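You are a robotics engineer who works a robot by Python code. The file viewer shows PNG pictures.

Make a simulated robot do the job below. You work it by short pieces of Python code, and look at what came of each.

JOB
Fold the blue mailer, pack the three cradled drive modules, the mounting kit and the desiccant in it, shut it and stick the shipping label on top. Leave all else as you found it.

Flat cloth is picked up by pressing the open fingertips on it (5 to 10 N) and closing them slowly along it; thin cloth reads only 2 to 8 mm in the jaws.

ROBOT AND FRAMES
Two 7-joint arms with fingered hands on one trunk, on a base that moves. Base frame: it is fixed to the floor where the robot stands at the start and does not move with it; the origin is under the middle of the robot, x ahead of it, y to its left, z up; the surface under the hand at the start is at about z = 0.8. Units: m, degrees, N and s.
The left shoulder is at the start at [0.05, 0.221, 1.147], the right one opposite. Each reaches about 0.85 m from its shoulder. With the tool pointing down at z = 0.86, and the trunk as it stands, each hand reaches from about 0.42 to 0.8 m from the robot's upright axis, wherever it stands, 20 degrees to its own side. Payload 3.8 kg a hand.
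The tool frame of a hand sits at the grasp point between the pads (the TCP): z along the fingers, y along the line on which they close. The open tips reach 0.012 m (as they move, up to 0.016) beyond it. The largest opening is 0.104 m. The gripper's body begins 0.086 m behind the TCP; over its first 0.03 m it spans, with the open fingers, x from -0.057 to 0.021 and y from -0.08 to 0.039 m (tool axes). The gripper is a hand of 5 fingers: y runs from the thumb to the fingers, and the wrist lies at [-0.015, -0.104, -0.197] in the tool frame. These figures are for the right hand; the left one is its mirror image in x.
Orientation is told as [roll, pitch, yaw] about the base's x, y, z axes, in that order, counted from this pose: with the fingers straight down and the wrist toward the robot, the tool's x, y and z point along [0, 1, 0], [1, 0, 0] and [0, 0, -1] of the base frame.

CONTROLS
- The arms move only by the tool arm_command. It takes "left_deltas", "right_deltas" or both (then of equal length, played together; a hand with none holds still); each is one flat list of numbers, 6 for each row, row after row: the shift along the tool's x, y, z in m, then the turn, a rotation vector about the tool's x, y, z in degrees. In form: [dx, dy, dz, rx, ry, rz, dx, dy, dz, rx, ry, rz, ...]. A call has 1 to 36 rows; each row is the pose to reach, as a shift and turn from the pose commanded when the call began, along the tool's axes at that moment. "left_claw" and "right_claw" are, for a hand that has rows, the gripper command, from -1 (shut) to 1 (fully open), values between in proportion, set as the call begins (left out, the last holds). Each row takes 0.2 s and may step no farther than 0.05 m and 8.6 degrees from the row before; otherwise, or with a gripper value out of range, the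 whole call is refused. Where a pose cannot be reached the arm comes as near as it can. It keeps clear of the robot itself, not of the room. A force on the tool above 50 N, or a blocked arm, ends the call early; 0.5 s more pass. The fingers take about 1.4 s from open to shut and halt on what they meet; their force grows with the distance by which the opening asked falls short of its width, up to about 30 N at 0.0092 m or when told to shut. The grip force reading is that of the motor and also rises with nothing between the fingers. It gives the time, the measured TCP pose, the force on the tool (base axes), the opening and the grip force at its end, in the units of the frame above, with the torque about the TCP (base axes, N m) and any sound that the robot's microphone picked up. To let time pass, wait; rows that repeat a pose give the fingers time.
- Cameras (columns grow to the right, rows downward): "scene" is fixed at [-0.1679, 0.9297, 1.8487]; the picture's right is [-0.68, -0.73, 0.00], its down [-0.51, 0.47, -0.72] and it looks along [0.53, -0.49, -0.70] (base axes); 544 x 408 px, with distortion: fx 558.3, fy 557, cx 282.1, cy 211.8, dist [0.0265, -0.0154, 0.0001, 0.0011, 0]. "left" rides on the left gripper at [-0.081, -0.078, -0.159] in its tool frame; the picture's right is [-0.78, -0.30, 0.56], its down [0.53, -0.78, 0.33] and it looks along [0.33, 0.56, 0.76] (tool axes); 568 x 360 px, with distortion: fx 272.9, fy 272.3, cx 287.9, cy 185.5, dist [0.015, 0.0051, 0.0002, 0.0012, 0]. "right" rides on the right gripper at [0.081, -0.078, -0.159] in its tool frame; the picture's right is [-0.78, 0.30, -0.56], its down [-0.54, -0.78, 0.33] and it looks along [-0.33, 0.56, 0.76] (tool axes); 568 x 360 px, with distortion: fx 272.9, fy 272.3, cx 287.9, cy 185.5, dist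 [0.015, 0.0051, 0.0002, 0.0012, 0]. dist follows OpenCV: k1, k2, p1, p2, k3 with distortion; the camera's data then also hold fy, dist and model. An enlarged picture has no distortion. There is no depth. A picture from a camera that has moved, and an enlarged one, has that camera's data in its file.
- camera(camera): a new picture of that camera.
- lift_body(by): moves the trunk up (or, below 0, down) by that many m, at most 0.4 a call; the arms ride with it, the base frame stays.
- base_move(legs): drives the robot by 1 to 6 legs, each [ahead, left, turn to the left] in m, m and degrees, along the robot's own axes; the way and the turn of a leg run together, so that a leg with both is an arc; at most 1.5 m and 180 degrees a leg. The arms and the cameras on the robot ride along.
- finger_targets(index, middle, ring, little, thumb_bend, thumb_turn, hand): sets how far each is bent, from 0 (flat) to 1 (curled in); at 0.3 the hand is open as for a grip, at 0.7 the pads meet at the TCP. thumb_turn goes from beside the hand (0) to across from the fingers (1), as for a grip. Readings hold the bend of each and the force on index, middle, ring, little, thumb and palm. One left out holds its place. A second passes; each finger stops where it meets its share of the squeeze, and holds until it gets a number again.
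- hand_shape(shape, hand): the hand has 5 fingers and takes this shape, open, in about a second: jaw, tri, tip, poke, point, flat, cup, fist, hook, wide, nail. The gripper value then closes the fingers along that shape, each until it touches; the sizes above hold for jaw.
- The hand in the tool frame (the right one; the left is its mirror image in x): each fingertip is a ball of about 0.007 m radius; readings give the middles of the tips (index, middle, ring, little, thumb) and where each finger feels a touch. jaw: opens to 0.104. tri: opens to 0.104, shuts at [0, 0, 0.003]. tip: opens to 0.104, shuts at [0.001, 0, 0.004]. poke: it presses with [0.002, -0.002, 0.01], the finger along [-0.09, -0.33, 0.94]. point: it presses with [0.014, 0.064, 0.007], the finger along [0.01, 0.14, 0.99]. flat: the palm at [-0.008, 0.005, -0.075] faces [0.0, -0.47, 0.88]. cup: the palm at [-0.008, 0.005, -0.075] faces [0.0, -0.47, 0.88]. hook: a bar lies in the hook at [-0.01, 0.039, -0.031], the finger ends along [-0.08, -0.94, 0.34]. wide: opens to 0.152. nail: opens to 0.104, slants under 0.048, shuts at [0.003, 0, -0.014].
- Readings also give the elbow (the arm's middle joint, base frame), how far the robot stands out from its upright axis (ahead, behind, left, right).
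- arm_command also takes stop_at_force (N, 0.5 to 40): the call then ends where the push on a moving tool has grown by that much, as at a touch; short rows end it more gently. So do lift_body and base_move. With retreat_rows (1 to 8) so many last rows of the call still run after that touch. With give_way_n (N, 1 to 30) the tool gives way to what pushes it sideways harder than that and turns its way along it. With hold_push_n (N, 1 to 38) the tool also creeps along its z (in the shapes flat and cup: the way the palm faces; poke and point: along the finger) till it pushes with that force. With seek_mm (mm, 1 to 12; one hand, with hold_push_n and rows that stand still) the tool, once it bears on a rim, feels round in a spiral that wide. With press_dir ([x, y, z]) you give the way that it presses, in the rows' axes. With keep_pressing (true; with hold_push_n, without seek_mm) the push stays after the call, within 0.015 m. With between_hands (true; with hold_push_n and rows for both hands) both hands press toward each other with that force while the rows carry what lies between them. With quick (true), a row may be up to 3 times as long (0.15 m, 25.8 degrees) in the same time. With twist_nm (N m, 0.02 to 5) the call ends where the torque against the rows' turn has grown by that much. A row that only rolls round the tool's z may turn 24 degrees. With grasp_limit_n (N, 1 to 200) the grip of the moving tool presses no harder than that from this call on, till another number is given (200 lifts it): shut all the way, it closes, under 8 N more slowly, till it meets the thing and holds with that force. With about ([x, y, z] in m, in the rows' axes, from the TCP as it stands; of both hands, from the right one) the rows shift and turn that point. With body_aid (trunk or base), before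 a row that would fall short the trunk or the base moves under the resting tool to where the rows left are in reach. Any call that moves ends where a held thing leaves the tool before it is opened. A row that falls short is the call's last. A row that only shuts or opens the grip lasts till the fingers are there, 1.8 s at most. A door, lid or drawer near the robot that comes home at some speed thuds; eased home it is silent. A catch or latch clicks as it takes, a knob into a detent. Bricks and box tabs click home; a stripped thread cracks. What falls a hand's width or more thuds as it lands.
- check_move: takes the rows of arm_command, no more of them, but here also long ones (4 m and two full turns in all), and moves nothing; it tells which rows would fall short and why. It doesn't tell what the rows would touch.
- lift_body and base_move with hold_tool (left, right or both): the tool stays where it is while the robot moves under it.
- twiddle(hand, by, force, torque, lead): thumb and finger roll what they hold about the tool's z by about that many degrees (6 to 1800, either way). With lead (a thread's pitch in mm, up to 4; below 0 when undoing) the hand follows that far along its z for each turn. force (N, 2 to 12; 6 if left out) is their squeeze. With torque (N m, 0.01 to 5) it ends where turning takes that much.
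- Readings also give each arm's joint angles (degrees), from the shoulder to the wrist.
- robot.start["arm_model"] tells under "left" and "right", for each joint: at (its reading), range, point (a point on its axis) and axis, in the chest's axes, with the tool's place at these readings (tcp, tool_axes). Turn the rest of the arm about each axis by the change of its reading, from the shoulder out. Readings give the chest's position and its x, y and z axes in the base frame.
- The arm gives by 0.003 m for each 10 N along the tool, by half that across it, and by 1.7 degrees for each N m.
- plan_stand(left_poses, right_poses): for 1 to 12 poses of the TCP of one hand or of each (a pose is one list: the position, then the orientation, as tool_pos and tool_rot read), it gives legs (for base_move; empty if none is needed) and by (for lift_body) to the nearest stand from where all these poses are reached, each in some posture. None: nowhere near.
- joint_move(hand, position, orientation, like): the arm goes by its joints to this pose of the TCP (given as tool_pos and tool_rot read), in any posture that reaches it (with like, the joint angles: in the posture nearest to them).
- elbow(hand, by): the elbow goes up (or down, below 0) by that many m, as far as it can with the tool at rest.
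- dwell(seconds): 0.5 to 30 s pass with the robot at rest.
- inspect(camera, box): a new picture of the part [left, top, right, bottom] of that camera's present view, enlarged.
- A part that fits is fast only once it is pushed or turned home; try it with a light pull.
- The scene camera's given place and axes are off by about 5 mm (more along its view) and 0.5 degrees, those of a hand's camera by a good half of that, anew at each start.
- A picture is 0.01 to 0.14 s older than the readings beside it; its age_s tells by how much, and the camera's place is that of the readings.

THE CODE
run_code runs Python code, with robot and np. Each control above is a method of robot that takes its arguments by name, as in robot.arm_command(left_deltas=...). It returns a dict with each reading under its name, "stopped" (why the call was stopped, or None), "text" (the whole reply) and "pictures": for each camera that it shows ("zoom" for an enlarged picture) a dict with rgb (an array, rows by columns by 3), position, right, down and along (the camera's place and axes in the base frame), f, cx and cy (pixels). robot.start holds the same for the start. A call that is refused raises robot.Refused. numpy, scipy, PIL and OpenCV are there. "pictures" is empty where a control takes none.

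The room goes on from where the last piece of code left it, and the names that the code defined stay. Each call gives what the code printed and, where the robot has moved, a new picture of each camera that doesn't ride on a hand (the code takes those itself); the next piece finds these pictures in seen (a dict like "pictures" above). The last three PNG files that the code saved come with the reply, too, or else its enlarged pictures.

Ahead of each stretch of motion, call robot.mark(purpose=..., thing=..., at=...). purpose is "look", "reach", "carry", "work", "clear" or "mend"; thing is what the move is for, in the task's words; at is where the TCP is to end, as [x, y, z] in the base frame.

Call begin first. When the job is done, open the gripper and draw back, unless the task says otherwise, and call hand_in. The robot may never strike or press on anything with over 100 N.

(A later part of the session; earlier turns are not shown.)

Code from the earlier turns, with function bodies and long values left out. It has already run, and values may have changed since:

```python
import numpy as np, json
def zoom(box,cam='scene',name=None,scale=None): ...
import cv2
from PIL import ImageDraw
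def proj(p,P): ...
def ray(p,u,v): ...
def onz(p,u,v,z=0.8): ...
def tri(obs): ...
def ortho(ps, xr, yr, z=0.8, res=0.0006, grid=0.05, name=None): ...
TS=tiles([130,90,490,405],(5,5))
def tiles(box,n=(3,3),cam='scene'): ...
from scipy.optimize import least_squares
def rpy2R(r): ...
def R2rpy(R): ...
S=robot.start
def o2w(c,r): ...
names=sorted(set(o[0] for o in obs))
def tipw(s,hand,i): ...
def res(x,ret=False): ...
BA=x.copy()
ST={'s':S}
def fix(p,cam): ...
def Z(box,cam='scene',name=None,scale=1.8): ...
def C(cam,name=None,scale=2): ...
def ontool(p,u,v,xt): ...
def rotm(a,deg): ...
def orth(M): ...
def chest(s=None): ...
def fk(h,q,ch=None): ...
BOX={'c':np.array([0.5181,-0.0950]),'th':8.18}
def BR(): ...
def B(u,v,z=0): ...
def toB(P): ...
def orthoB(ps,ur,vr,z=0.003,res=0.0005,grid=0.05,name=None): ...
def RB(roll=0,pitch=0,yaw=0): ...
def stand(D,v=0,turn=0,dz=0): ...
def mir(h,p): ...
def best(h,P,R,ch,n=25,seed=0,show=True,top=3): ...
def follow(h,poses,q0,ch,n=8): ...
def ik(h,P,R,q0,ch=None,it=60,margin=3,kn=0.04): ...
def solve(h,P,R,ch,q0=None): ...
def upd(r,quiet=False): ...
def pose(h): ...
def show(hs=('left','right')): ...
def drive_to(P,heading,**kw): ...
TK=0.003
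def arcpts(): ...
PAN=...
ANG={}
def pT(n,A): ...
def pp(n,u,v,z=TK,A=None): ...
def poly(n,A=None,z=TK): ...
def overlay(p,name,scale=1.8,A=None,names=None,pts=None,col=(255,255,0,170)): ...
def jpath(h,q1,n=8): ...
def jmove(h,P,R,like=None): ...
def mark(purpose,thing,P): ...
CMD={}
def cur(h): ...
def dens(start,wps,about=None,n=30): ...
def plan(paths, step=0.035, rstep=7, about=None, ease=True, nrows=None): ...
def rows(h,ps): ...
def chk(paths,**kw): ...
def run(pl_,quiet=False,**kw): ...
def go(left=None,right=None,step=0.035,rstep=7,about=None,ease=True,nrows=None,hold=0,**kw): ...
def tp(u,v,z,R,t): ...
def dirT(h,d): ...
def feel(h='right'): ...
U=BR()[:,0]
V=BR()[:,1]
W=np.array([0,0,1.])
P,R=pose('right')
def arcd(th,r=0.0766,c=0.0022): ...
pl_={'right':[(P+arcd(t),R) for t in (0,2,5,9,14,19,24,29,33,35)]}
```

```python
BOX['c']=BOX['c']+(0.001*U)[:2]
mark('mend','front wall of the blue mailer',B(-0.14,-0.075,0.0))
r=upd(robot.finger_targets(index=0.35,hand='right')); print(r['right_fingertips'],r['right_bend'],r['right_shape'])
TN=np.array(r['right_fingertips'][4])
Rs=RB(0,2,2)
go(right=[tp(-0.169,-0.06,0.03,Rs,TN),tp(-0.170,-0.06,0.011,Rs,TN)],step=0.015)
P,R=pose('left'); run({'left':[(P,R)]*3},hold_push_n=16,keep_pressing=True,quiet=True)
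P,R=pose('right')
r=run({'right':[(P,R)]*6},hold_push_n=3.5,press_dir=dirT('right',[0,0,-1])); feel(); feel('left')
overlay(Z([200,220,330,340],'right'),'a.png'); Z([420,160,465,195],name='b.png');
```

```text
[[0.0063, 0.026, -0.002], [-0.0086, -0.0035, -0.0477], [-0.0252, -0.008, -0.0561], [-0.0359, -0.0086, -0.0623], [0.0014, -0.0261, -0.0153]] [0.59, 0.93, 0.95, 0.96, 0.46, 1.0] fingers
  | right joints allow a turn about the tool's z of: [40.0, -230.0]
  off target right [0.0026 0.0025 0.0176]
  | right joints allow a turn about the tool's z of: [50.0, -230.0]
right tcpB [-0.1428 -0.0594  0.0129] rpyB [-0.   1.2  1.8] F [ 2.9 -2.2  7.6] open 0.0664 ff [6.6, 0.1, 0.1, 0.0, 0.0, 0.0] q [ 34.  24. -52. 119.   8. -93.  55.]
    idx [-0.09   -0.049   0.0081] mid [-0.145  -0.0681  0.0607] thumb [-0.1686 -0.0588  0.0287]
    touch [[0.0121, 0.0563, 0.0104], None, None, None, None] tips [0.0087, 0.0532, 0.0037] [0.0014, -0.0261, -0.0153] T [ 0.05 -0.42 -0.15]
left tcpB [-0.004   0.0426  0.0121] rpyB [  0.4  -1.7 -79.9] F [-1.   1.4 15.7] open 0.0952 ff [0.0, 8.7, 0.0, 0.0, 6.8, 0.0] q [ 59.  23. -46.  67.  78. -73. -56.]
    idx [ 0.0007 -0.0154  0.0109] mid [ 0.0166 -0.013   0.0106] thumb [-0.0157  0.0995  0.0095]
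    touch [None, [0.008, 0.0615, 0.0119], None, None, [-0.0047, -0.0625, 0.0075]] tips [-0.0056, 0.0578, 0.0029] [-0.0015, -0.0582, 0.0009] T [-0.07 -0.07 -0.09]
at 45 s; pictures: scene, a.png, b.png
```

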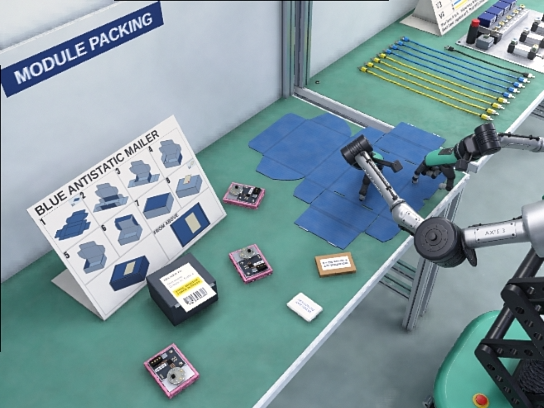

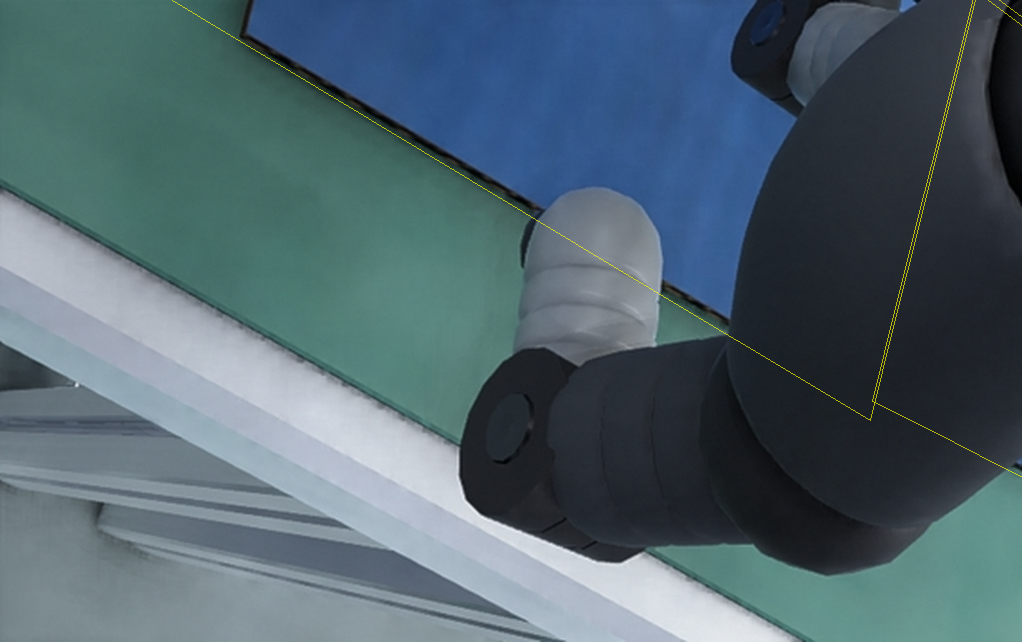

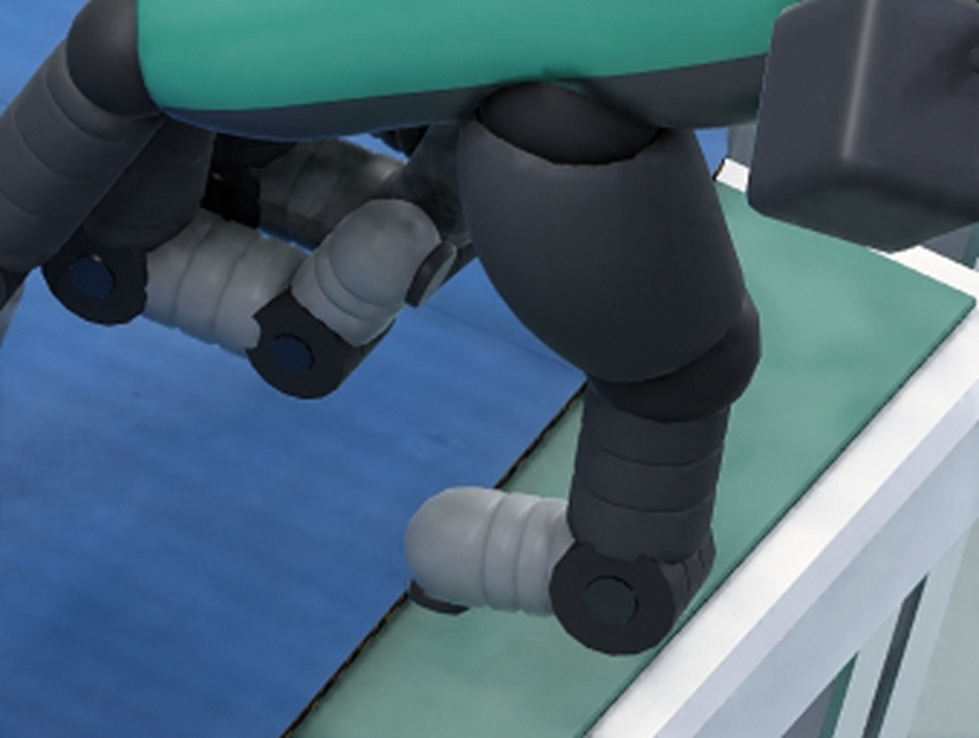

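```python
r=upd(robot.finger_targets(index=0.0,hand='right')); CMD.pop('right',None); print(r['right_fingertips'],r['right_bend']); feel()
```

```text
[[0.0123, 0.0956, -0.025], [-0.0086, -0.0035, -0.0477], [-0.0252, -0.008, -0.0561], [-0.0359, -0.0086, -0.0623], [0.0014, -0.0261, -0.0153]] [0.01, 0.93, 0.95, 0.96, 0.45, 1.0]
right tcpB [-0.143  -0.0592  0.0082] rpyB [-0.1  2.   2.1] F [-0.1 -0.4 -0.3] open 0.1077 ff [0.0, 0.1, 0.0, 0.1, 0.1, 0.1] q [ 34.  24. -52. 118.   8. -93.  54.]
    idx [-0.0471 -0.0433  0.0298] mid [-0.1445 -0.0678  0.056 ] thumb [-0.1686 -0.0587  0.0244]
    touch None tips [0.0123, 0.0956, -0.025] [0.0014, -0.0261, -0.0153] T [-0.   -0.01 -0.02]
at 49 s; pictures: scene
```

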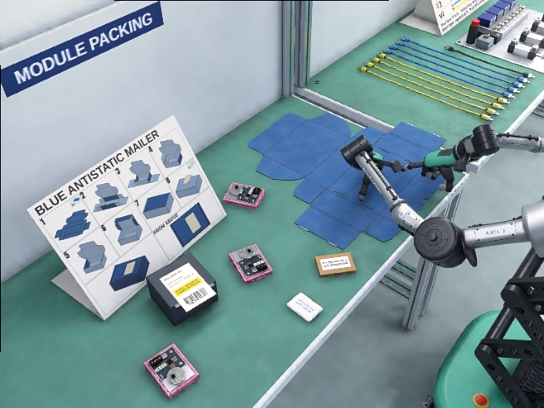

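```python
TN=np.array(ST['s']['right_fingertips'][4]); Rs=RB(0,1,2)
go(right=[tp(-0.169,-0.075,0.012,Rs,TN)],step=0.008,quiet=True)
P,R=pose('right')
r=run({'right':[(P,R)]*6},hold_push_n=3.5,press_dir=dirT('right',[0,0,-1]),quiet=True); feel()
Z([200,220,330,340],'right',name='a.png');
P,R=pose('right')
mark('work','front wall of the blue mailer',P+0.012*U)
pl_={'right':[(P+U*x,R) for x in (0.002,0.004,0.006,0.007,0.008,0.009,0.010)]}
r=run(pl_,hold_push_n=3.5,press_dir=dirT('right',[0,0,-1]),quiet=True); feel(); feel('left')
overlay(Z([200,220,330,340],'right'),'b.png'); Z([420,160,465,195],name='c.png');
```

```text
right tcpB [-0.1422 -0.0744 -0.0089] rpyB [-0.2  1.2  2.1] F [-0.6 -0.   5.3] open 0.1077 ff [0.0, 0.1, 0.0, 0.0, 4.9, 0.0] q [ 32.  28. -51. 119.   7. -89.  54.]
    idx [-0.0466 -0.0584  0.014 ] mid [-0.1444 -0.0829  0.0389] thumb [-0.168  -0.0739  0.0069]
    touch [None, None, None, None, [0.0039, -0.0279, -0.0075]] tips [0.0123, 0.0956, -0.025] [0.0014, -0.0261, -0.0153] T [-0.02  0.12 -0.02]
right tcpB [-0.1351 -0.0748 -0.0073] rpyB [-0.2  1.5  2.1] F [-4.2 -0.6  3.6] open 0.1091 ff [0.0, 0.0, 0.0, 0.0, 6.4, 0.0] q [ 33.  27. -51. 117.   8. -88.  54.]
    idx [-0.0394 -0.0588  0.0151] mid [-0.137  -0.0833  0.0405] thumb [-0.1625 -0.0749  0.0081]
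    touch [None, None, None, None, [0.0001, -0.0228, -0.0081]] tips [0.0123, 0.0956, -0.025] [0.0008, -0.0278, -0.0147] T [0.02 0.04 0.  ]
left tcpB [-0.0034  0.0437  0.0106] rpyB [  0.5  -1.5 -80.1] F [-1.3  2.  15.6] open 0.0933 ff [0.0, 8.2, 0.0, 0.0, 7.2, 0.0] q [ 59.  23. -46.  67.  78. -73. -56.]
    idx [ 0.0011 -0.0143  0.0092] mid [ 0.0181 -0.0123  0.0096] thumb [-0.0127  0.1001  0.0075]
    touch [None, [0.0079, 0.0619, 0.011], None, None, [-0.0038, -0.0636, 0.0085]] tips [-0.0056, 0.0578, 0.0029] [0.0005, -0.0572, 0.0016] T [-0.06 -0.04 -0.06]
at 56 s; pictures: scene, a.png, b.png, c.png
```

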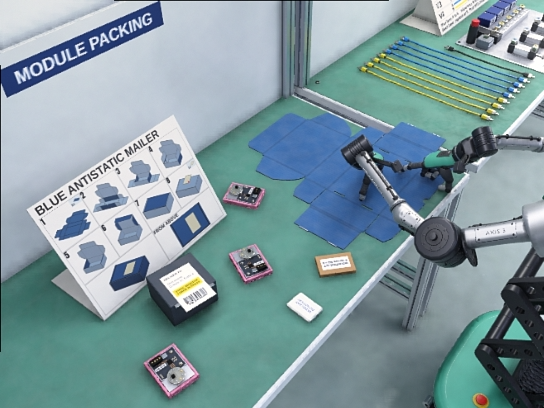

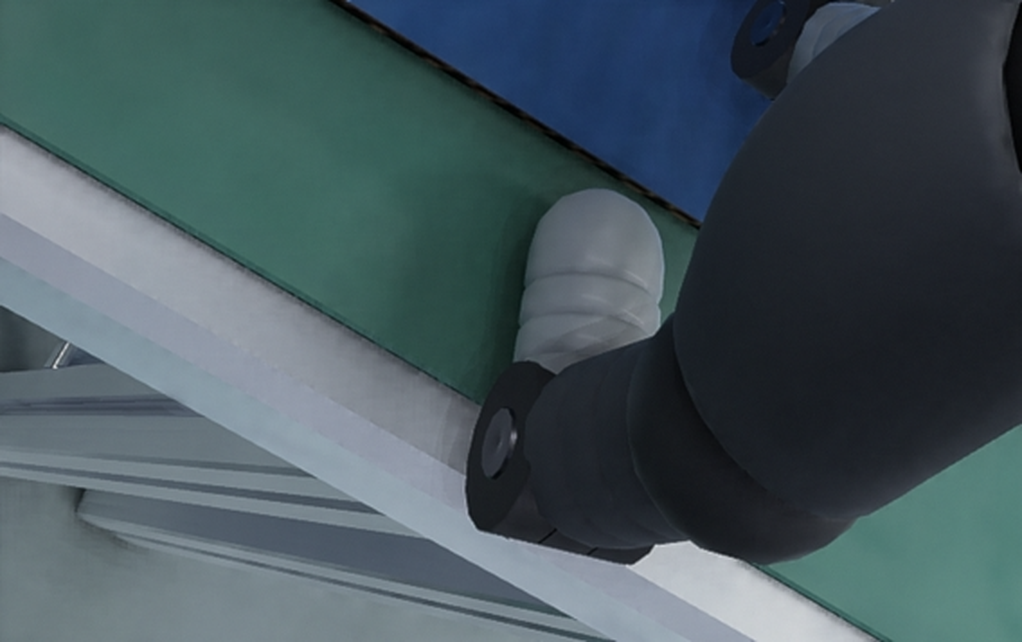

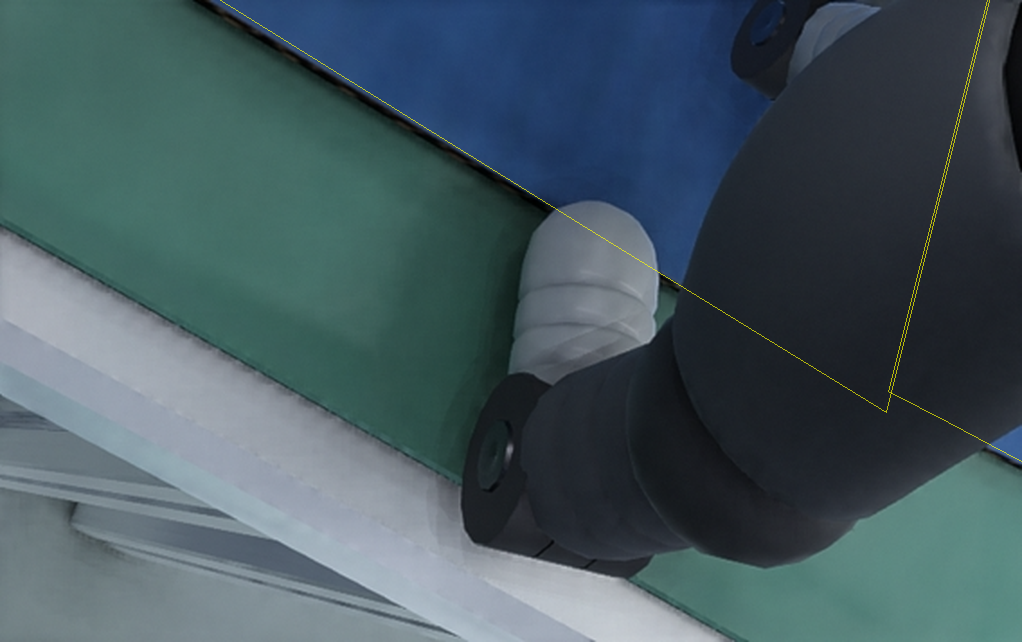

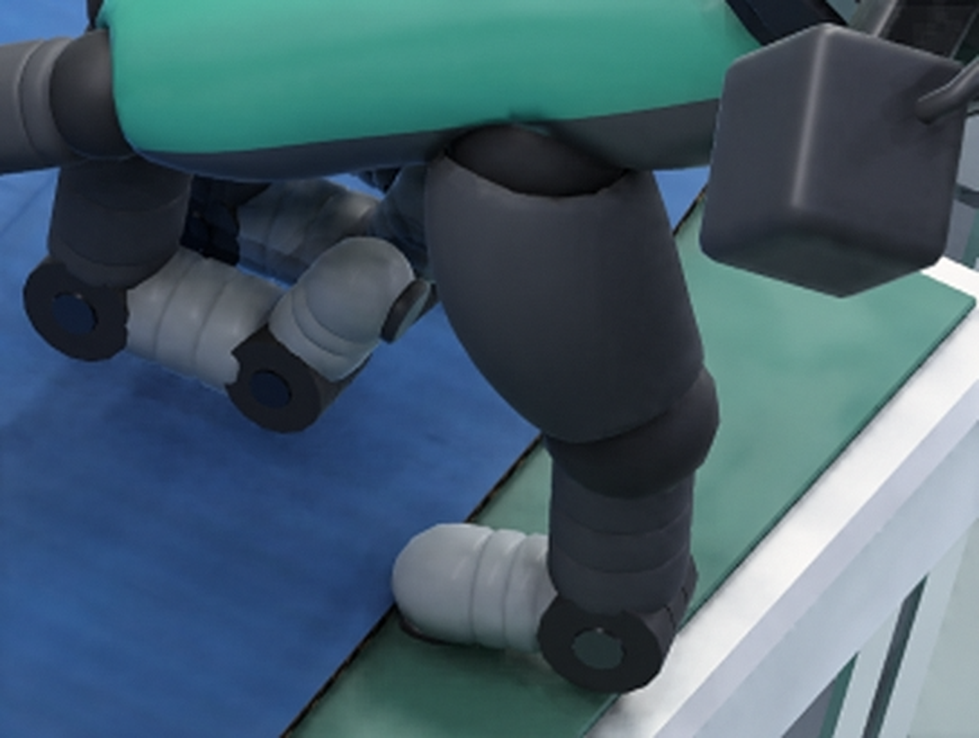

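```python
P,R=pose('right'); P0s=P.copy()
pl_={'right':[(P+W*z+U*x,R) for x,z in ((0,0),(0.0005,0.001),(0.0008,0.003),(0.001,0.005),(0.0012,0.007),(0.0014,0.009))]}
mark('work','fold the front wall up',pl_['right'][-1][0])
r=run(pl_,hold_push_n=6,press_dir=dirT('right',U),quiet=True); feel(); feel('left')
overlay(Z([200,220,330,340],'right'),'b.png'); Z([410,150,470,205],name='c.png');
```

```text
right tcpB [-0.1329 -0.075  -0.0026] rpyB [-0.3  1.4  2.1] F [-3.1 -0.3 -0.9] open 0.11 ff [0.1, 0.0, 0.1, 0.0, 3.7, 0.1] q [ 33.  26. -50. 117.   8. -89.  53.]
    idx [-0.0373 -0.059   0.02  ] mid [-0.1349 -0.0834  0.0452] thumb [-0.1601 -0.0751  0.0121]
    touch [None, None, None, None, [-0.0027, -0.0216, -0.007]] tips [0.0123, 0.0956, -0.025] [0.0008, -0.0275, -0.014] T [ 0.05 -0.06  0.01]
left tcpB [-0.0036  0.0427  0.0129] rpyB [  0.5  -1.6 -80.1] F [-0.1  1.9 17.1] open 0.0936 ff [0.0, 8.9, 0.0, 0.1, 7.7, 0.0] q [ 59.  23. -46.  67.  78. -73. -56.]
    idx [ 0.0009 -0.0153  0.0116] mid [ 0.0175 -0.0147  0.0106] thumb [-0.0145  0.0983  0.0099]
    touch [None, [0.0078, 0.0631, 0.0114], None, None, [-0.0032, -0.0628, 0.0083]] tips [-0.0056, 0.0578, 0.0029] [-0.0012, -0.0567, 0.0014] T [-0.09 -0.1   0.02]
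at 58 s; pictures: scene, b.png, c.png
```

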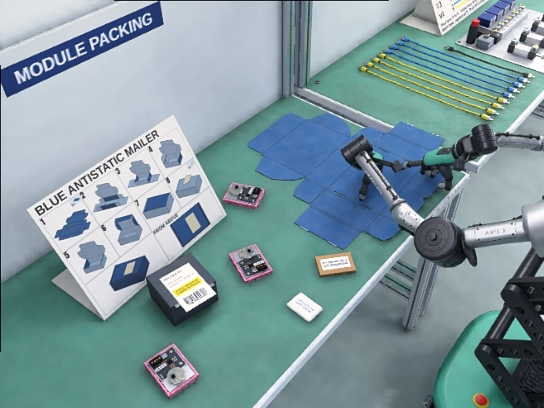

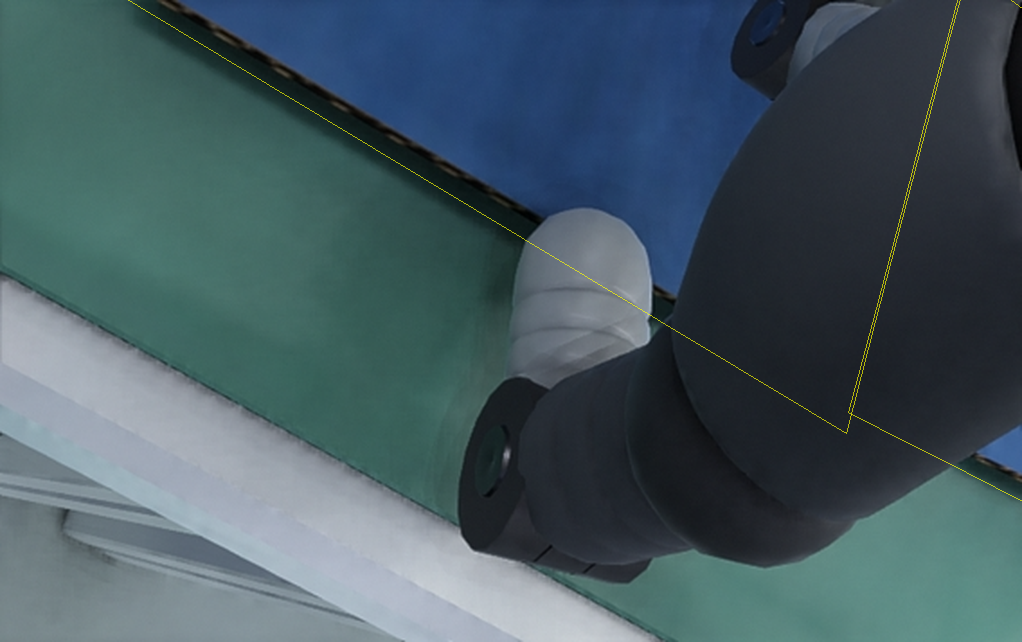

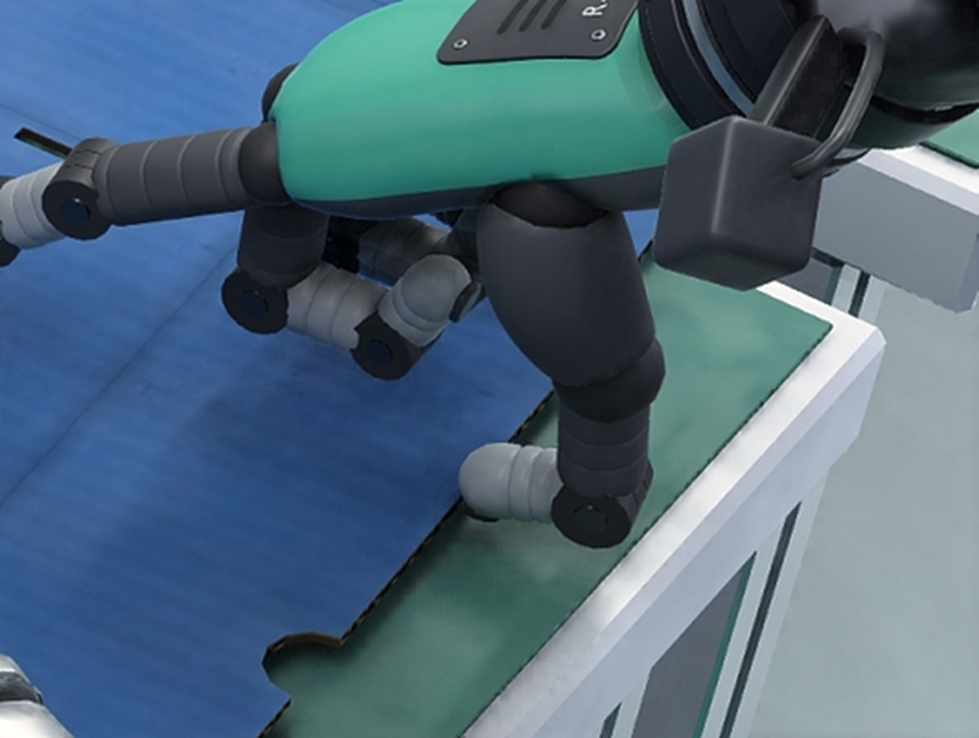

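```python
P,R=pose('right')
def arc2(t0,t1,r=0.0766): return arcd(t1,r,0)-arcd(t0,r,0)
pl_={'right':[(P+arc2(4,t),R) for t in (5.5,8,11,14,17,20,23,26,29,30)]}
t=np.radians(17)
mark('work','fold the front wall up',pl_['right'][-1][0])
r=run(pl_,hold_push_n=6,press_dir=dirT('right',U*np.cos(t)-W*np.sin(t)),quiet=True); feel(); feel('left')
ANG['front']=30
overlay(Z([130,130,380,350],'right'),'a.png'); overlay(Z([370,140,480,245]),'b.png');
```

```text
right tcpB [-0.1108 -0.0758  0.0275] rpyB [-0.2  1.2  2.1] F [-0.2  0.  -0.2] open 0.108 ff [0.0, 0.0, 0.0, 0.0, 0.0, 0.0] q [ 37.  24. -48. 116.  12. -92.  50.]
    idx [-0.0152 -0.0599  0.0504] mid [-0.113  -0.0844  0.0753] thumb [-0.1364 -0.0746  0.0435]
    touch None tips [0.0123, 0.0956, -0.025] [0.0021, -0.0259, -0.0155] T [ 0.03 -0.01  0.01]
left tcpB [-0.0013  0.0433  0.0112] rpyB [  0.4  -1.6 -80. ] F [ 1.2  0.7 16.2] open 0.0937 ff [0.0, 8.6, 0.0, 0.1, 7.9, 0.0] q [ 59.  23. -46.  67.  78. -73. -55.]
    idx [ 0.0032 -0.0147  0.0099] mid [ 0.0198 -0.0141  0.0089] thumb [-0.0124  0.0989  0.0082]
    touch [None, [0.0076, 0.0617, 0.0111], None, None, [-0.0052, -0.0622, 0.0085]] tips [-0.0056, 0.0578, 0.0029] [-0.0012, -0.0567, 0.0014] T [-0.02 -0.05 -0.04]
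at 61 s; pictures: scene, a.png, b.png
```

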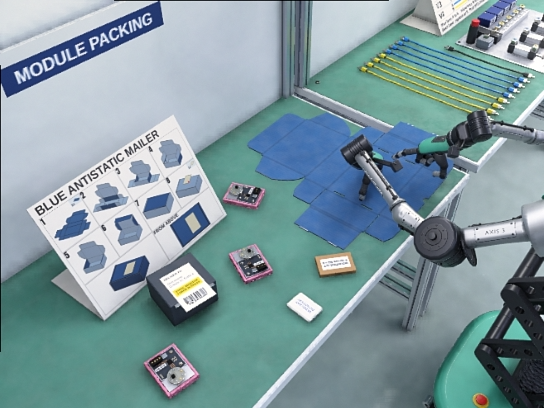

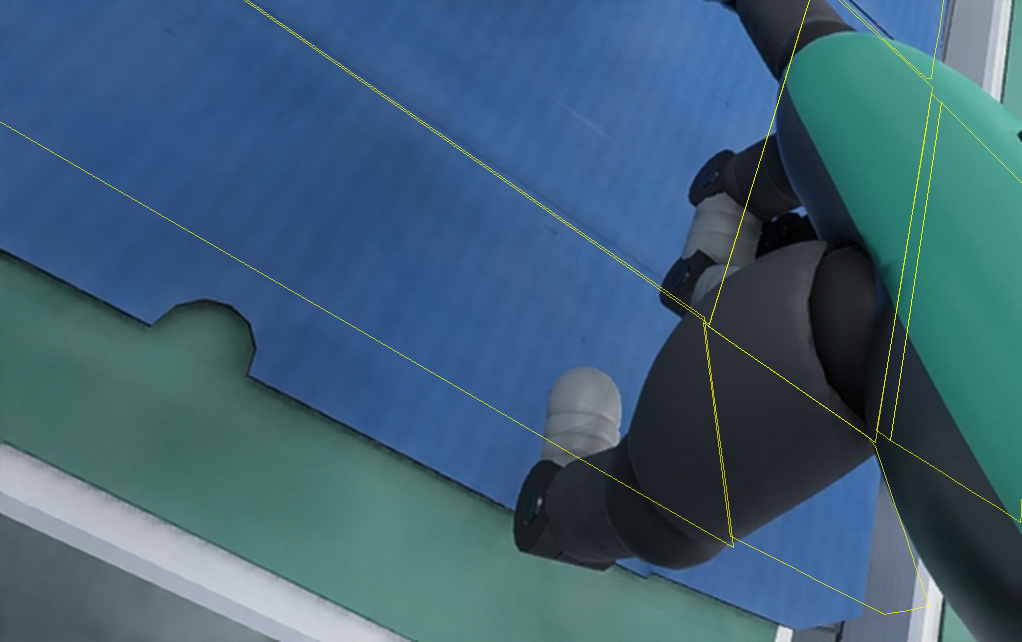

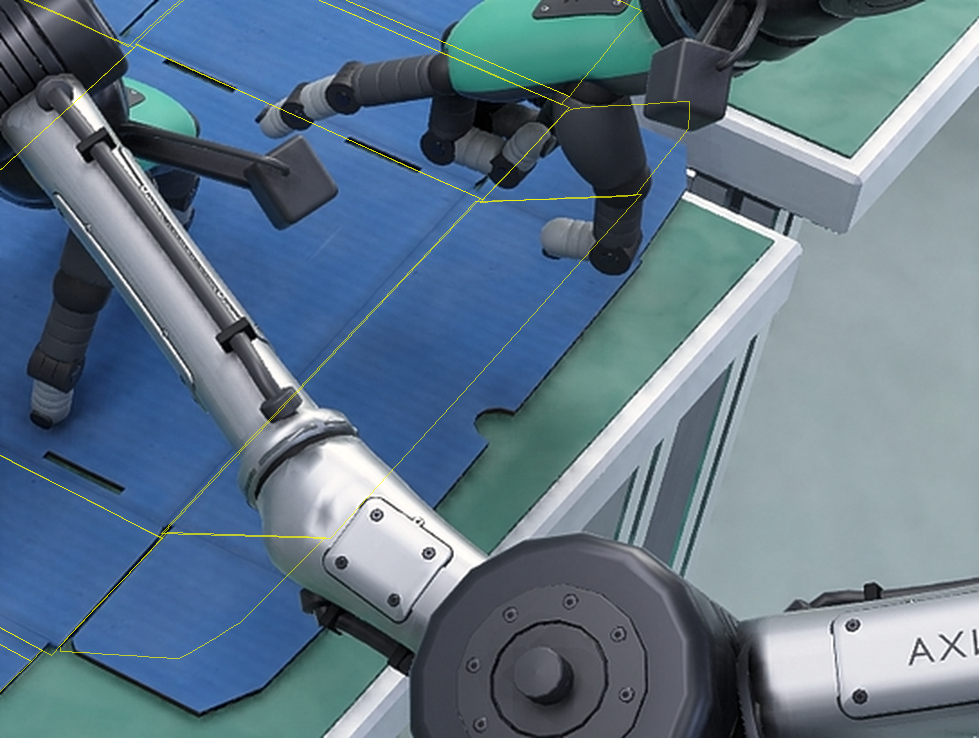

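```python
ANG.clear()
from matplotlib.path import Path as MPath
```

```text
Traceback (most recent call last):
  File "code35", line 3, in <module>
    from matplotlib.path import Path as MPath
ModuleNotFoundError: No module named 'matplotlib'
at 61 s; pictures: none, as the robot has not moved
```

```python
def res2(x):
    r=res(x); r[-2]=(x[21]-0.803)/0.0007; return r
sol=least_squares(res2,BA); x=sol.x
print('cost',sol.cost); print(np.round(x[:18].reshape(3,6)*[1000,1000,1000,57.3,57.3,57.3],2)); print(x[18:22],np.degrees(x[20]))
for n,q,q0 in zip(names,x[22:].reshape(-1,2),BA[22:].reshape(-1,2)): print(n,np.round(q*1000,1),np.round((q-q0)*1000,1))
BA2=x.copy()
```

```text
cost 26.233282341264687
[[ 0.34 -4.31  4.06  0.18  0.34 -0.62]
 [ 0.08 -2.74  0.15  0.04  0.18  0.14]
 [ 1.94 -1.1  -0.85 -0.05 -0.01  0.14]]
[ 0.5199 -0.0985  0.1427  0.8035] 8.177362899424276
dustc [292.5 184.7] [1.9 1.1]
dustk [231.3 185. ] [1.5 1.1]
earf [-143.1  203.5] [-0.8  1.2]
earf2 [-154.2  179.6] [-0.8  1. ]
earr [142.4 203.1] [1.  1.2]
fwtop [-160.5  125.1] [-0.9  0.7]
innf [-77.3 287.3] [-0.5  1.8]
innr [ 77.3 286.7] [0.5 1.8]
lidc [323.3 116.6] [2.  0.7]
notchf [-85.2 124.9] [-0.5  0.8]
notchr [ 85.  124.9] [0.6 0.8]
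rwtop [160.2 124.6] [1.  0.8]
slotf_fi [-61.4 118.6] [-0.3  0.7]
slotf_fo [-61.1 123.3] [-0.4  0.8]
slotf_ri [-27.2 118.8] [-0.1  0.7]
slotf_ro [-27.2 123.4] [-0.1  0.8]
slotr_fo [ 27.1 123.1] [0.2 0.8]
slotr_ri [ 61.1 118.7] [0.4 0.7]
tabf_f [-56.9 288.8] [-0.4  1.8]
tabr_r [ 56.8 289. ] [0.4 1.9]
tuck [394.1  90.7] [2.4 0.5]
wallf [-84.5 205.9] [-0.5  1.3]
wallr [ 84.2 205.3] [0.6 1.2]
at 61 s; pictures: none, as the robot has not moved
```

```python
CORR={'scene':BA2[0:6].copy()}
for h,sl in (('right',slice(6,12)),('left',slice(12,18))):
    R=rpy2R(S[h+'_tool_rot']); CORR[h]=np.r_[R.T@BA2[sl][:3],R.T@BA2[sl][3:]]
k=1.006
PAN={n:(par,None if hp is None else (hp[0]*k,hp[1]*k),od,[(a*k,b*k) for a,b in pg]) for n,(par,hp,od,pg) in PAN.items()}
ZT=0.8003; BOX={'c':BA2[18:20]+(0.001*U)[:2],'th':8.18}; B0=dict(BOX)
def T0B(u,v,z=0): return np.r_[B0['c'],ZT]+rotm([0,0,1],B0['th'])@np.array([u,v,z])
def toT(P): return rotm([0,0,1],B0['th']).T@(np.asarray(P)-np.r_[B0['c'],ZT])
MCP=np.array([[0.012,0.029,-0.079],[-0.009,0.034,-0.083],[-0.029,0.030,-0.084],[-0.047,0.022,-0.085]])
FL=[0.088,0.093,0.089,0.075]
def seg(a,b,ra,rb,n,name): return [(np.asarray(a)+(np.asarray(b)-a)*t,ra+(rb-ra)*t,name) for t in np.linspace(0,1,n)]
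def handsph(h,tips):
    tips=np.array([mir(h,t) for t in tips]); o=[]
    for i,nm in enumerate(('index','middle','ring','little')):
        a,b=MCP[i],tips[i]; d=b-a; L=np.linalg.norm(d); n=np.array([0,d[2],-d[1]]); n/=np.linalg.norm(n)
        l1=FL[i]*0.5; l2=FL[i]*0.5*(1-0.12*min(1,(FL[i]-L)/0.02)); x=(L*L+l1*l1-l2*l2)/(2*L); pip=a+d/L*x+n*np.sqrt(max(0,l1*l1-x*x))
        dip=(pip+b)/2+np.array([0,(b-pip)[2],-(b-pip)[1]])*0.22*min(1,max(0,FL[i]-L)/0.02)
        o+=seg(a,pip,0.012,0.009,5,nm)+seg(pip,dip,0.009,0.008,3,nm)+seg(dip,b,0.008,0.007,3,nm+'tip')
        o+=seg(np.array([-0.015+(a[0]+0.017)*0.6,-0.04,-0.118]),a,0.018,0.014,5,'palm')
    a=np.array([0,-0.024,-0.079]); b=tips[4]; d=b-a; L=np.linalg.norm(d); n=np.array([0,-d[2],d[1]]); n/=np.linalg.norm(n)
    l1,l2=0.0675,0.0215; x=min(l1,(L*L+l1*l1-l2*l2)/(2*L)); ip=a+d/L*x+n*np.sqrt(max(0,l1*l1-x*x))*0.9
    o+=seg(a,a+(ip-a)*0.5,0.016,0.013,4,'thumbbase')+seg(a+(ip-a)*0.55,ip,0.011,0.009,5,'thumb')+seg(ip,b,0.008,0.007,4,'thumbtip')
    o+=seg(np.array([-0.015,-0.062,-0.141]),np.array([-0.015,-0.09,-0.178]),0.042,0.045,3,'flange')+[(np.array([-0.015,-0.104,-0.197]),0.06,'wrist'),(np.array([0.086,-0.085,-0.169]),0.027,'cam'),(np.array([0.05,-0.09,-0.177]),0.012,'cam')]
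    return np.array([mir(h,a[0]) for a in o]),np.array([a[1] for a in o]),[a[2] for a in o]
def pdist(n,X,A=None):
    R,t=pT(n,ANG if A is None else A); Y=((X-B(0,0,0))@BR()-t)@R
    pg=np.array(PAN[n][3],np.float32); d2=np.array([max(0,-cv2.pointPolygonTest(pg,(float(y[0]*1000),float(y[1]*1000)),True))/1000 for y in Y])
    return np.hypot(d2,np.maximum(0,np.abs(Y[:,2]-TK/2)-TK/2))
def clear(h,P,R,tips=None,A=None,q=None,ch=None,thr=0.01,tag='',other=None):
    c,r,nm=handsph(h,ST['s'][h+'_fingertips'] if tips is None else tips); X=P+c@R.T
    if q is not None:
        pts=fk(h,q,ch)[2]; e=seg(pts[3],pts[5],0.05,0.035,8,'forearm'); X=np.vstack([X]+[a[0] for a in e]); r=np.r_[r,[a[1] for a in e]]; nm=nm+['forearm']*8
    out=[]
    for n in PAN:
        d=pdist(n,X,A)-r; i=d.argmin()
        if d[i]<thr: out.append(f'{n}:{nm[i]} {d[i]*1000:.0f}')
    Tb=np.array([toT(a) for a in X]); dd=np.hypot(np.maximum(0,Tb[:,2]),np.maximum(0,-0.193-Tb[:,0])); 
    g=np.maximum(0,np.minimum(-0.187-Tb[:,1],Tb[:,1]+0.244)); d=np.hypot(dd,g)-r; i=d.argmin()
    if d[i]<thr: out.append(f'TABLE:{nm[i]} {d[i]*1000:.0f}')
    if other is not None:
        h2,P2,R2,t2=other; c2,r2,n2=handsph(h2,ST['s'][h2+'_fingertips'] if t2 is None else t2); X2=P2+c2@R2.T
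        D=np.linalg.norm(X[:,None]-X2[None],axis=2)-r[:,None]-r2[None]; i,j=np.unravel_index(D.argmin(),D.shape)
        if D[i,j]<0.025: out.append(f'OTHER:{nm[i]}-{n2[j]} {D[i,j]*1000:.0f}')
    print('   ',tag,h,'; '.join(out)); return X,r
X,r_=clear('right',*pose('right')); X2,r2_=clear('left',*pose('left'))
p=Z([330,100,520,260]); im=overlay(p,'a.png',2); d=ImageDraw.Draw(im,'RGBA')
for x,rr in zip(np.vstack([X,X2]),np.r_[r_,r2_]):
    u,v=(proj(p,x)+0.5)*2; s_=rr*p['f']/((x-p['position'])@p['along'])*2; d.ellipse([u-s_,v-s_,u+s_,v+s_],outline=(255,0,0,120))
im.save('a.png')
TS2=tiles([290,100,480,290],(3,3)); TS2=[fix(a,'scene') for a in TS2]
orthoB(TS2,(-0.22,0.12),(0.15,0.45),z=0.0,res=0.0004,grid=0.02,name='b.png'); orthoB([fix(a,'scene') for a in TS],(-0.23,0.40),(-0.35,-0.1),z=0.0,res=0.0005,grid=0.02,name='c.png');
```

```text
right 
     left base:thumbtip -1; TABLE:thumbtip 2
at 64 s; pictures: a.png, b.png, c.png
```

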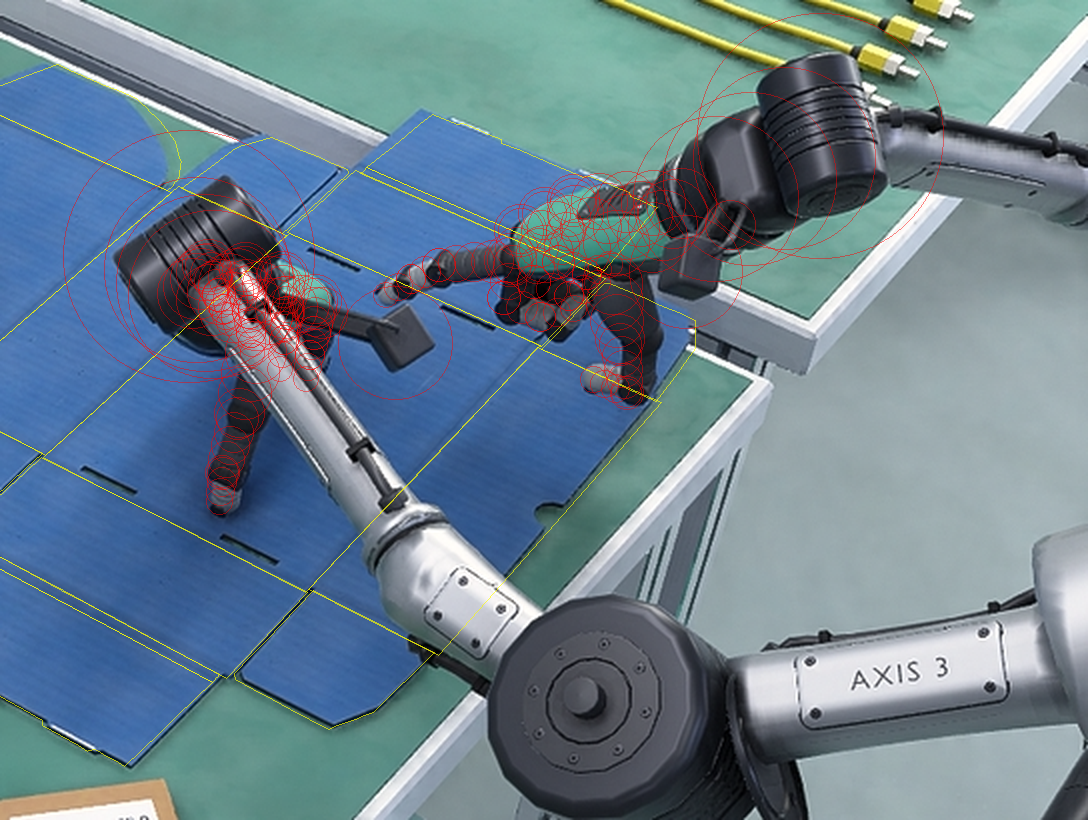

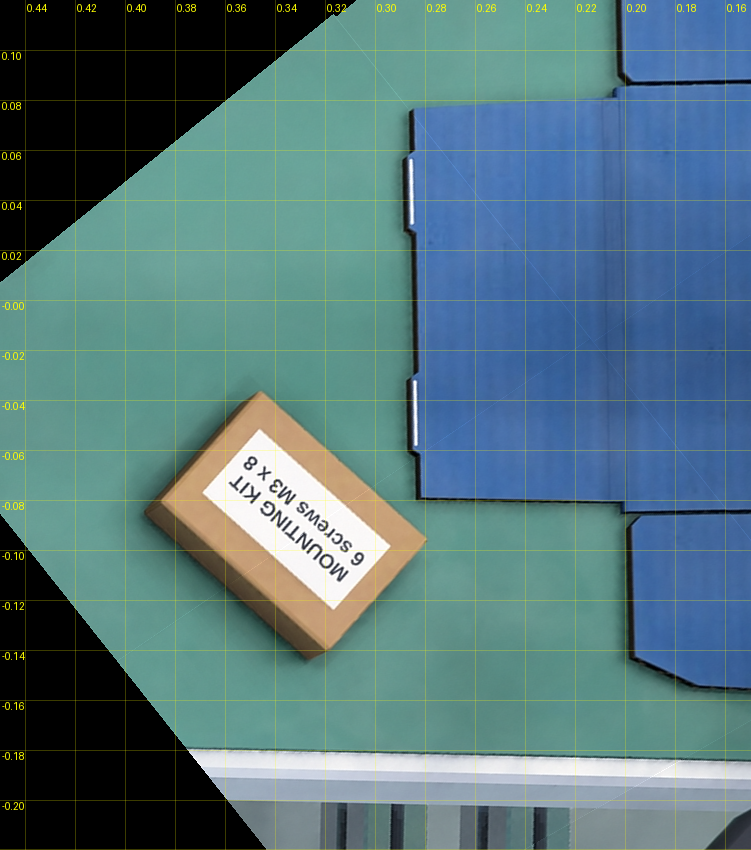

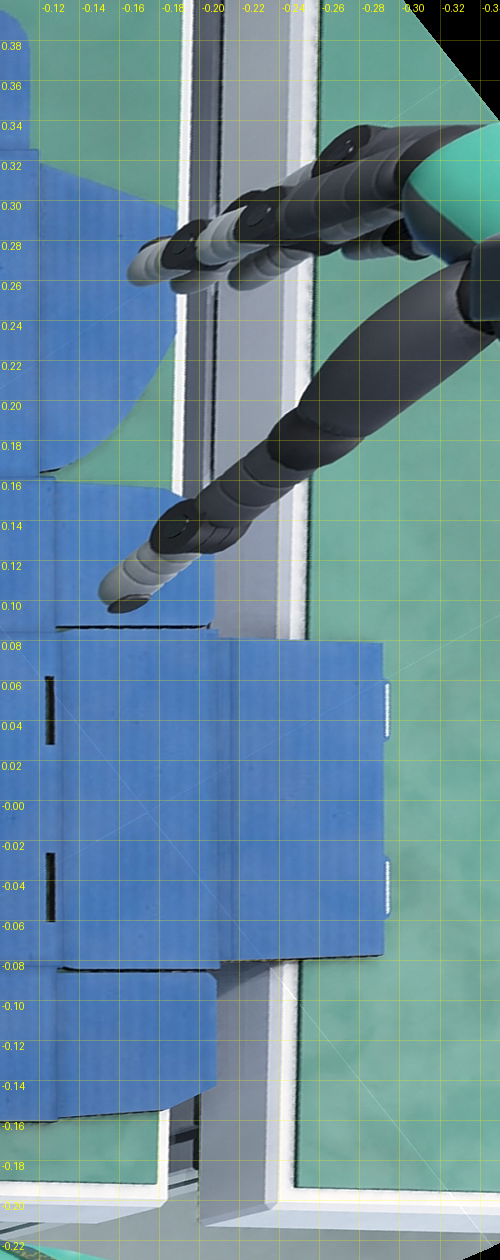

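```python
MID=np.array([-0.011,0.0593,0.0045])
mark('reach','side flaps of the blue mailer',B(0.035,-0.262,0.012))
upd(robot.hand_shape(shape='jaw',hand='right'),True); CMD.clear()
Rp=RB(0,4,0)
PL,RL_=pose('left'); PR,RR_=pose('right')
lw=[(PL+0.02*W,RL_),(B(0.02,0.15,0.045),RB(0,2,-40)),tp(0.094,0.256,0.028,Rp,mir('left',MID)),tp(0.094,0.256,0.013,Rp,mir('left',MID))]
rw=[(PR+0.015*W-0.03*V,RR_),tp(0.094,-0.274,0.035,Rp,MID),tp(0.094,-0.274,0.013,Rp,MID)]
chk(dict(left=lw,right=rw))
r=go(left=lw,right=rw,left_claw=1,right_claw=1,quiet=True); show()
overlay(C('left'),'a.png',2); overlay(C('right'),'b.png',2);
```

```text
CHECK 14 every row is in reach
left fingertips at the last pose, as now bent (base frame): [[0.578, 0.153, 0.805], [0.577, 0.17, 0.804], [0.576, 0.187, 0.808], [0.572, 0.202, 0.828], [0.463, 0.142, 0.816]]
right fingertips at the last pose, as now bent (base frame): [[0.649, -0.34, 0.815], [0.65, -0.357, 0.814], [0.65, -0.374, 0.817], [0.65, -0.389, 0.834], [0.533, -0.362, 0.824]]
  off target left [ 0.0016 -0.0001 -0.0066]
left tcpB [0.0368 0.2449 0.015 ] rpyB [ 0.4  3.9 -0.1] F [-1.   0.3  5.1] open 0.1034 ff [0.0, 4.6, 0.1, 0.0, 0.0, 0.0] q [ 51.  40. -40.  83.  40. -68.  26.]
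    idx [0.0942 0.2392 0.0081] mid [0.0954 0.2557 0.0056] thumb [-0.0235  0.2451  0.0169]
right tcpB [ 0.0345 -0.2635  0.0213] rpyB [-0.   4.  -0.1] F [ 0.   0.9 -0.5] open 0.0986 ff [0.0, 0.0, 0.1, 0.1, 0.0, 0.1] q [ 46.  33. -32.  86.  32. -74.  25.]
    idx [ 0.093  -0.2579  0.0145] mid [ 0.0931 -0.2749  0.0128] thumb [-0.0246 -0.2634  0.0228]
at 70 s; pictures: scene, a.png, b.png
```

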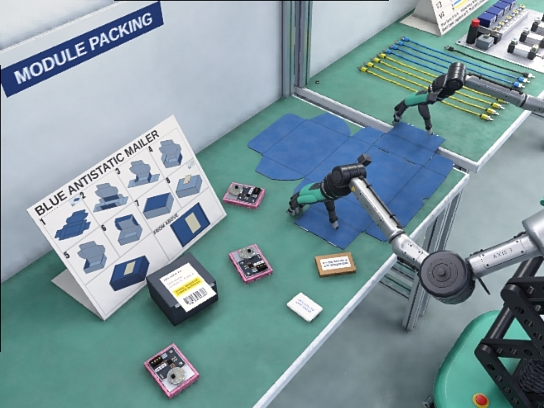

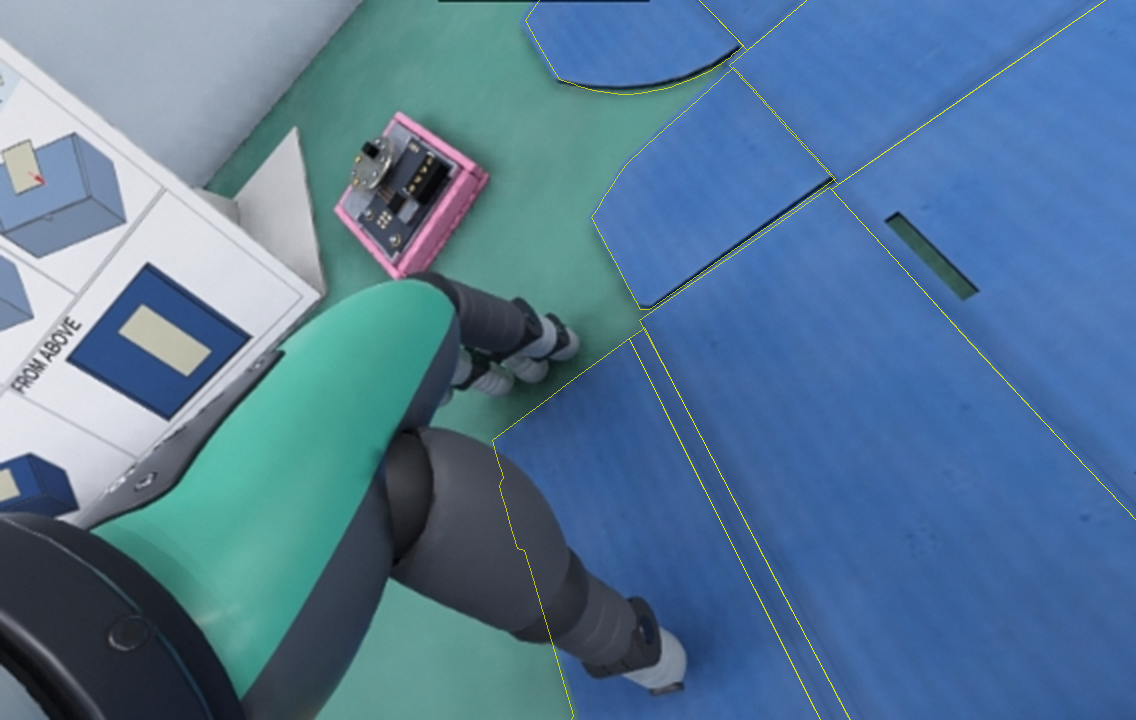

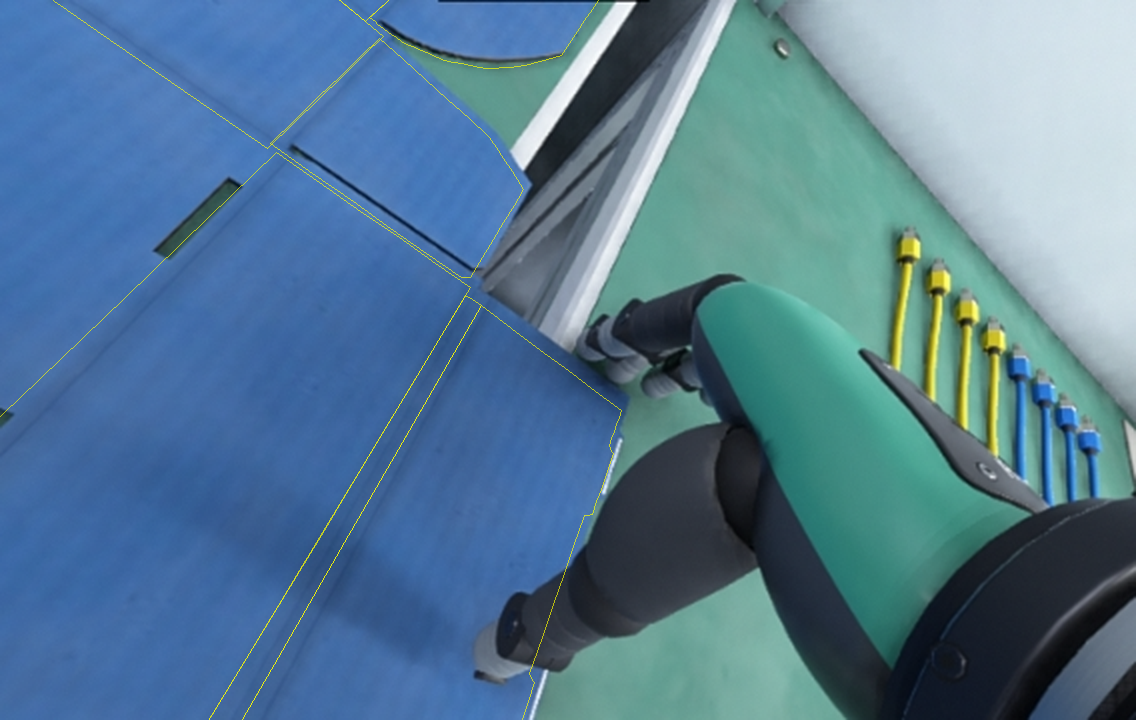

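```python
import re
def sync(h,verbose=True):
    t=robot.check_move(**{h+'_deltas':[0,0,0,0,0,0]})['text']
    m=re.search(h+r' fingertips at the last pose.*?: (\[\[.*?\]\])',t); T=np.array(json.loads(m.group(1)))
    M=np.array([tipw(ST['s'],h,i) for i in range(5)]); d=(T-M).mean(0); P,R=pose(h)
    if verbose and np.linalg.norm(d)>0.002: print('  cmd offset',h,BR().T@d)
    CMD[h]=(P+d,R); return d
def rel(h,ds):
    P,R=cur(h); return [(P+np.asarray(d),R) for d in ds]
sync('left'); sync('right')
mark('work','slide the blue mailer to the bench edge',cur('right')[0]-0.07*U-0.021*V)
seq=[0,0,0,0,0.003,0.006,0.009]
tt=[0.06,0.16,0.3,0.45,0.6,0.75,0.9,1.0]
dl=[-x*U for x in seq]+[-0.009*U+t*(-0.06*U-0.022*V) for t in tt]
dr=[-x*U*0.8-min(0.005,0.002*(i+1))*W for i,x in enumerate(seq)]+[-0.0072*U-0.005*W+t*(-0.06*U-0.022*V) for t in tt]
r=run({'left':rel('left',dl),'right':rel('right',dr)},hold_push_n=3,quiet=True); show()
BOX['c']=B0['c']+(-0.06*U-0.022*V)[:2]
overlay(C('left'),'a.png',2); overlay(C('right'),'b.png',2); overlay(Z([260,100,510,290]),'c.png',2);
```

```text
cmd offset left [-0.0018  0.002  -0.0025]
left tcpB [-0.0328  0.2251  0.0171] rpyB [ 0.5  4.6 -0.2] F [0.4 0.4 1.7] open 0.1033 ff [0.0, 1.3, 0.1, 0.0, 0.1, 0.1] q [ 41.  48. -38. 102.  38. -72.  36.]
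    idx [0.0264 0.2191 0.0088] mid [0.0237 0.2356 0.0084] thumb [-0.0915  0.2259  0.0193]
right tcpB [-0.0337 -0.284   0.0151] rpyB [-0.2  3.5 -0.1] F [0.  0.9 3.2] open 0.0957 ff [0.0, 3.2, 0.1, 0.1, 0.1, 0.0] q [ 33.  43. -26. 103.  34. -75.  29.]
    idx [ 0.0232 -0.2775  0.009 ] mid [ 0.025  -0.2954  0.0071] thumb [-0.0929 -0.2837  0.0176]
at 74 s; pictures: scene, a.png, b.png, c.png
```

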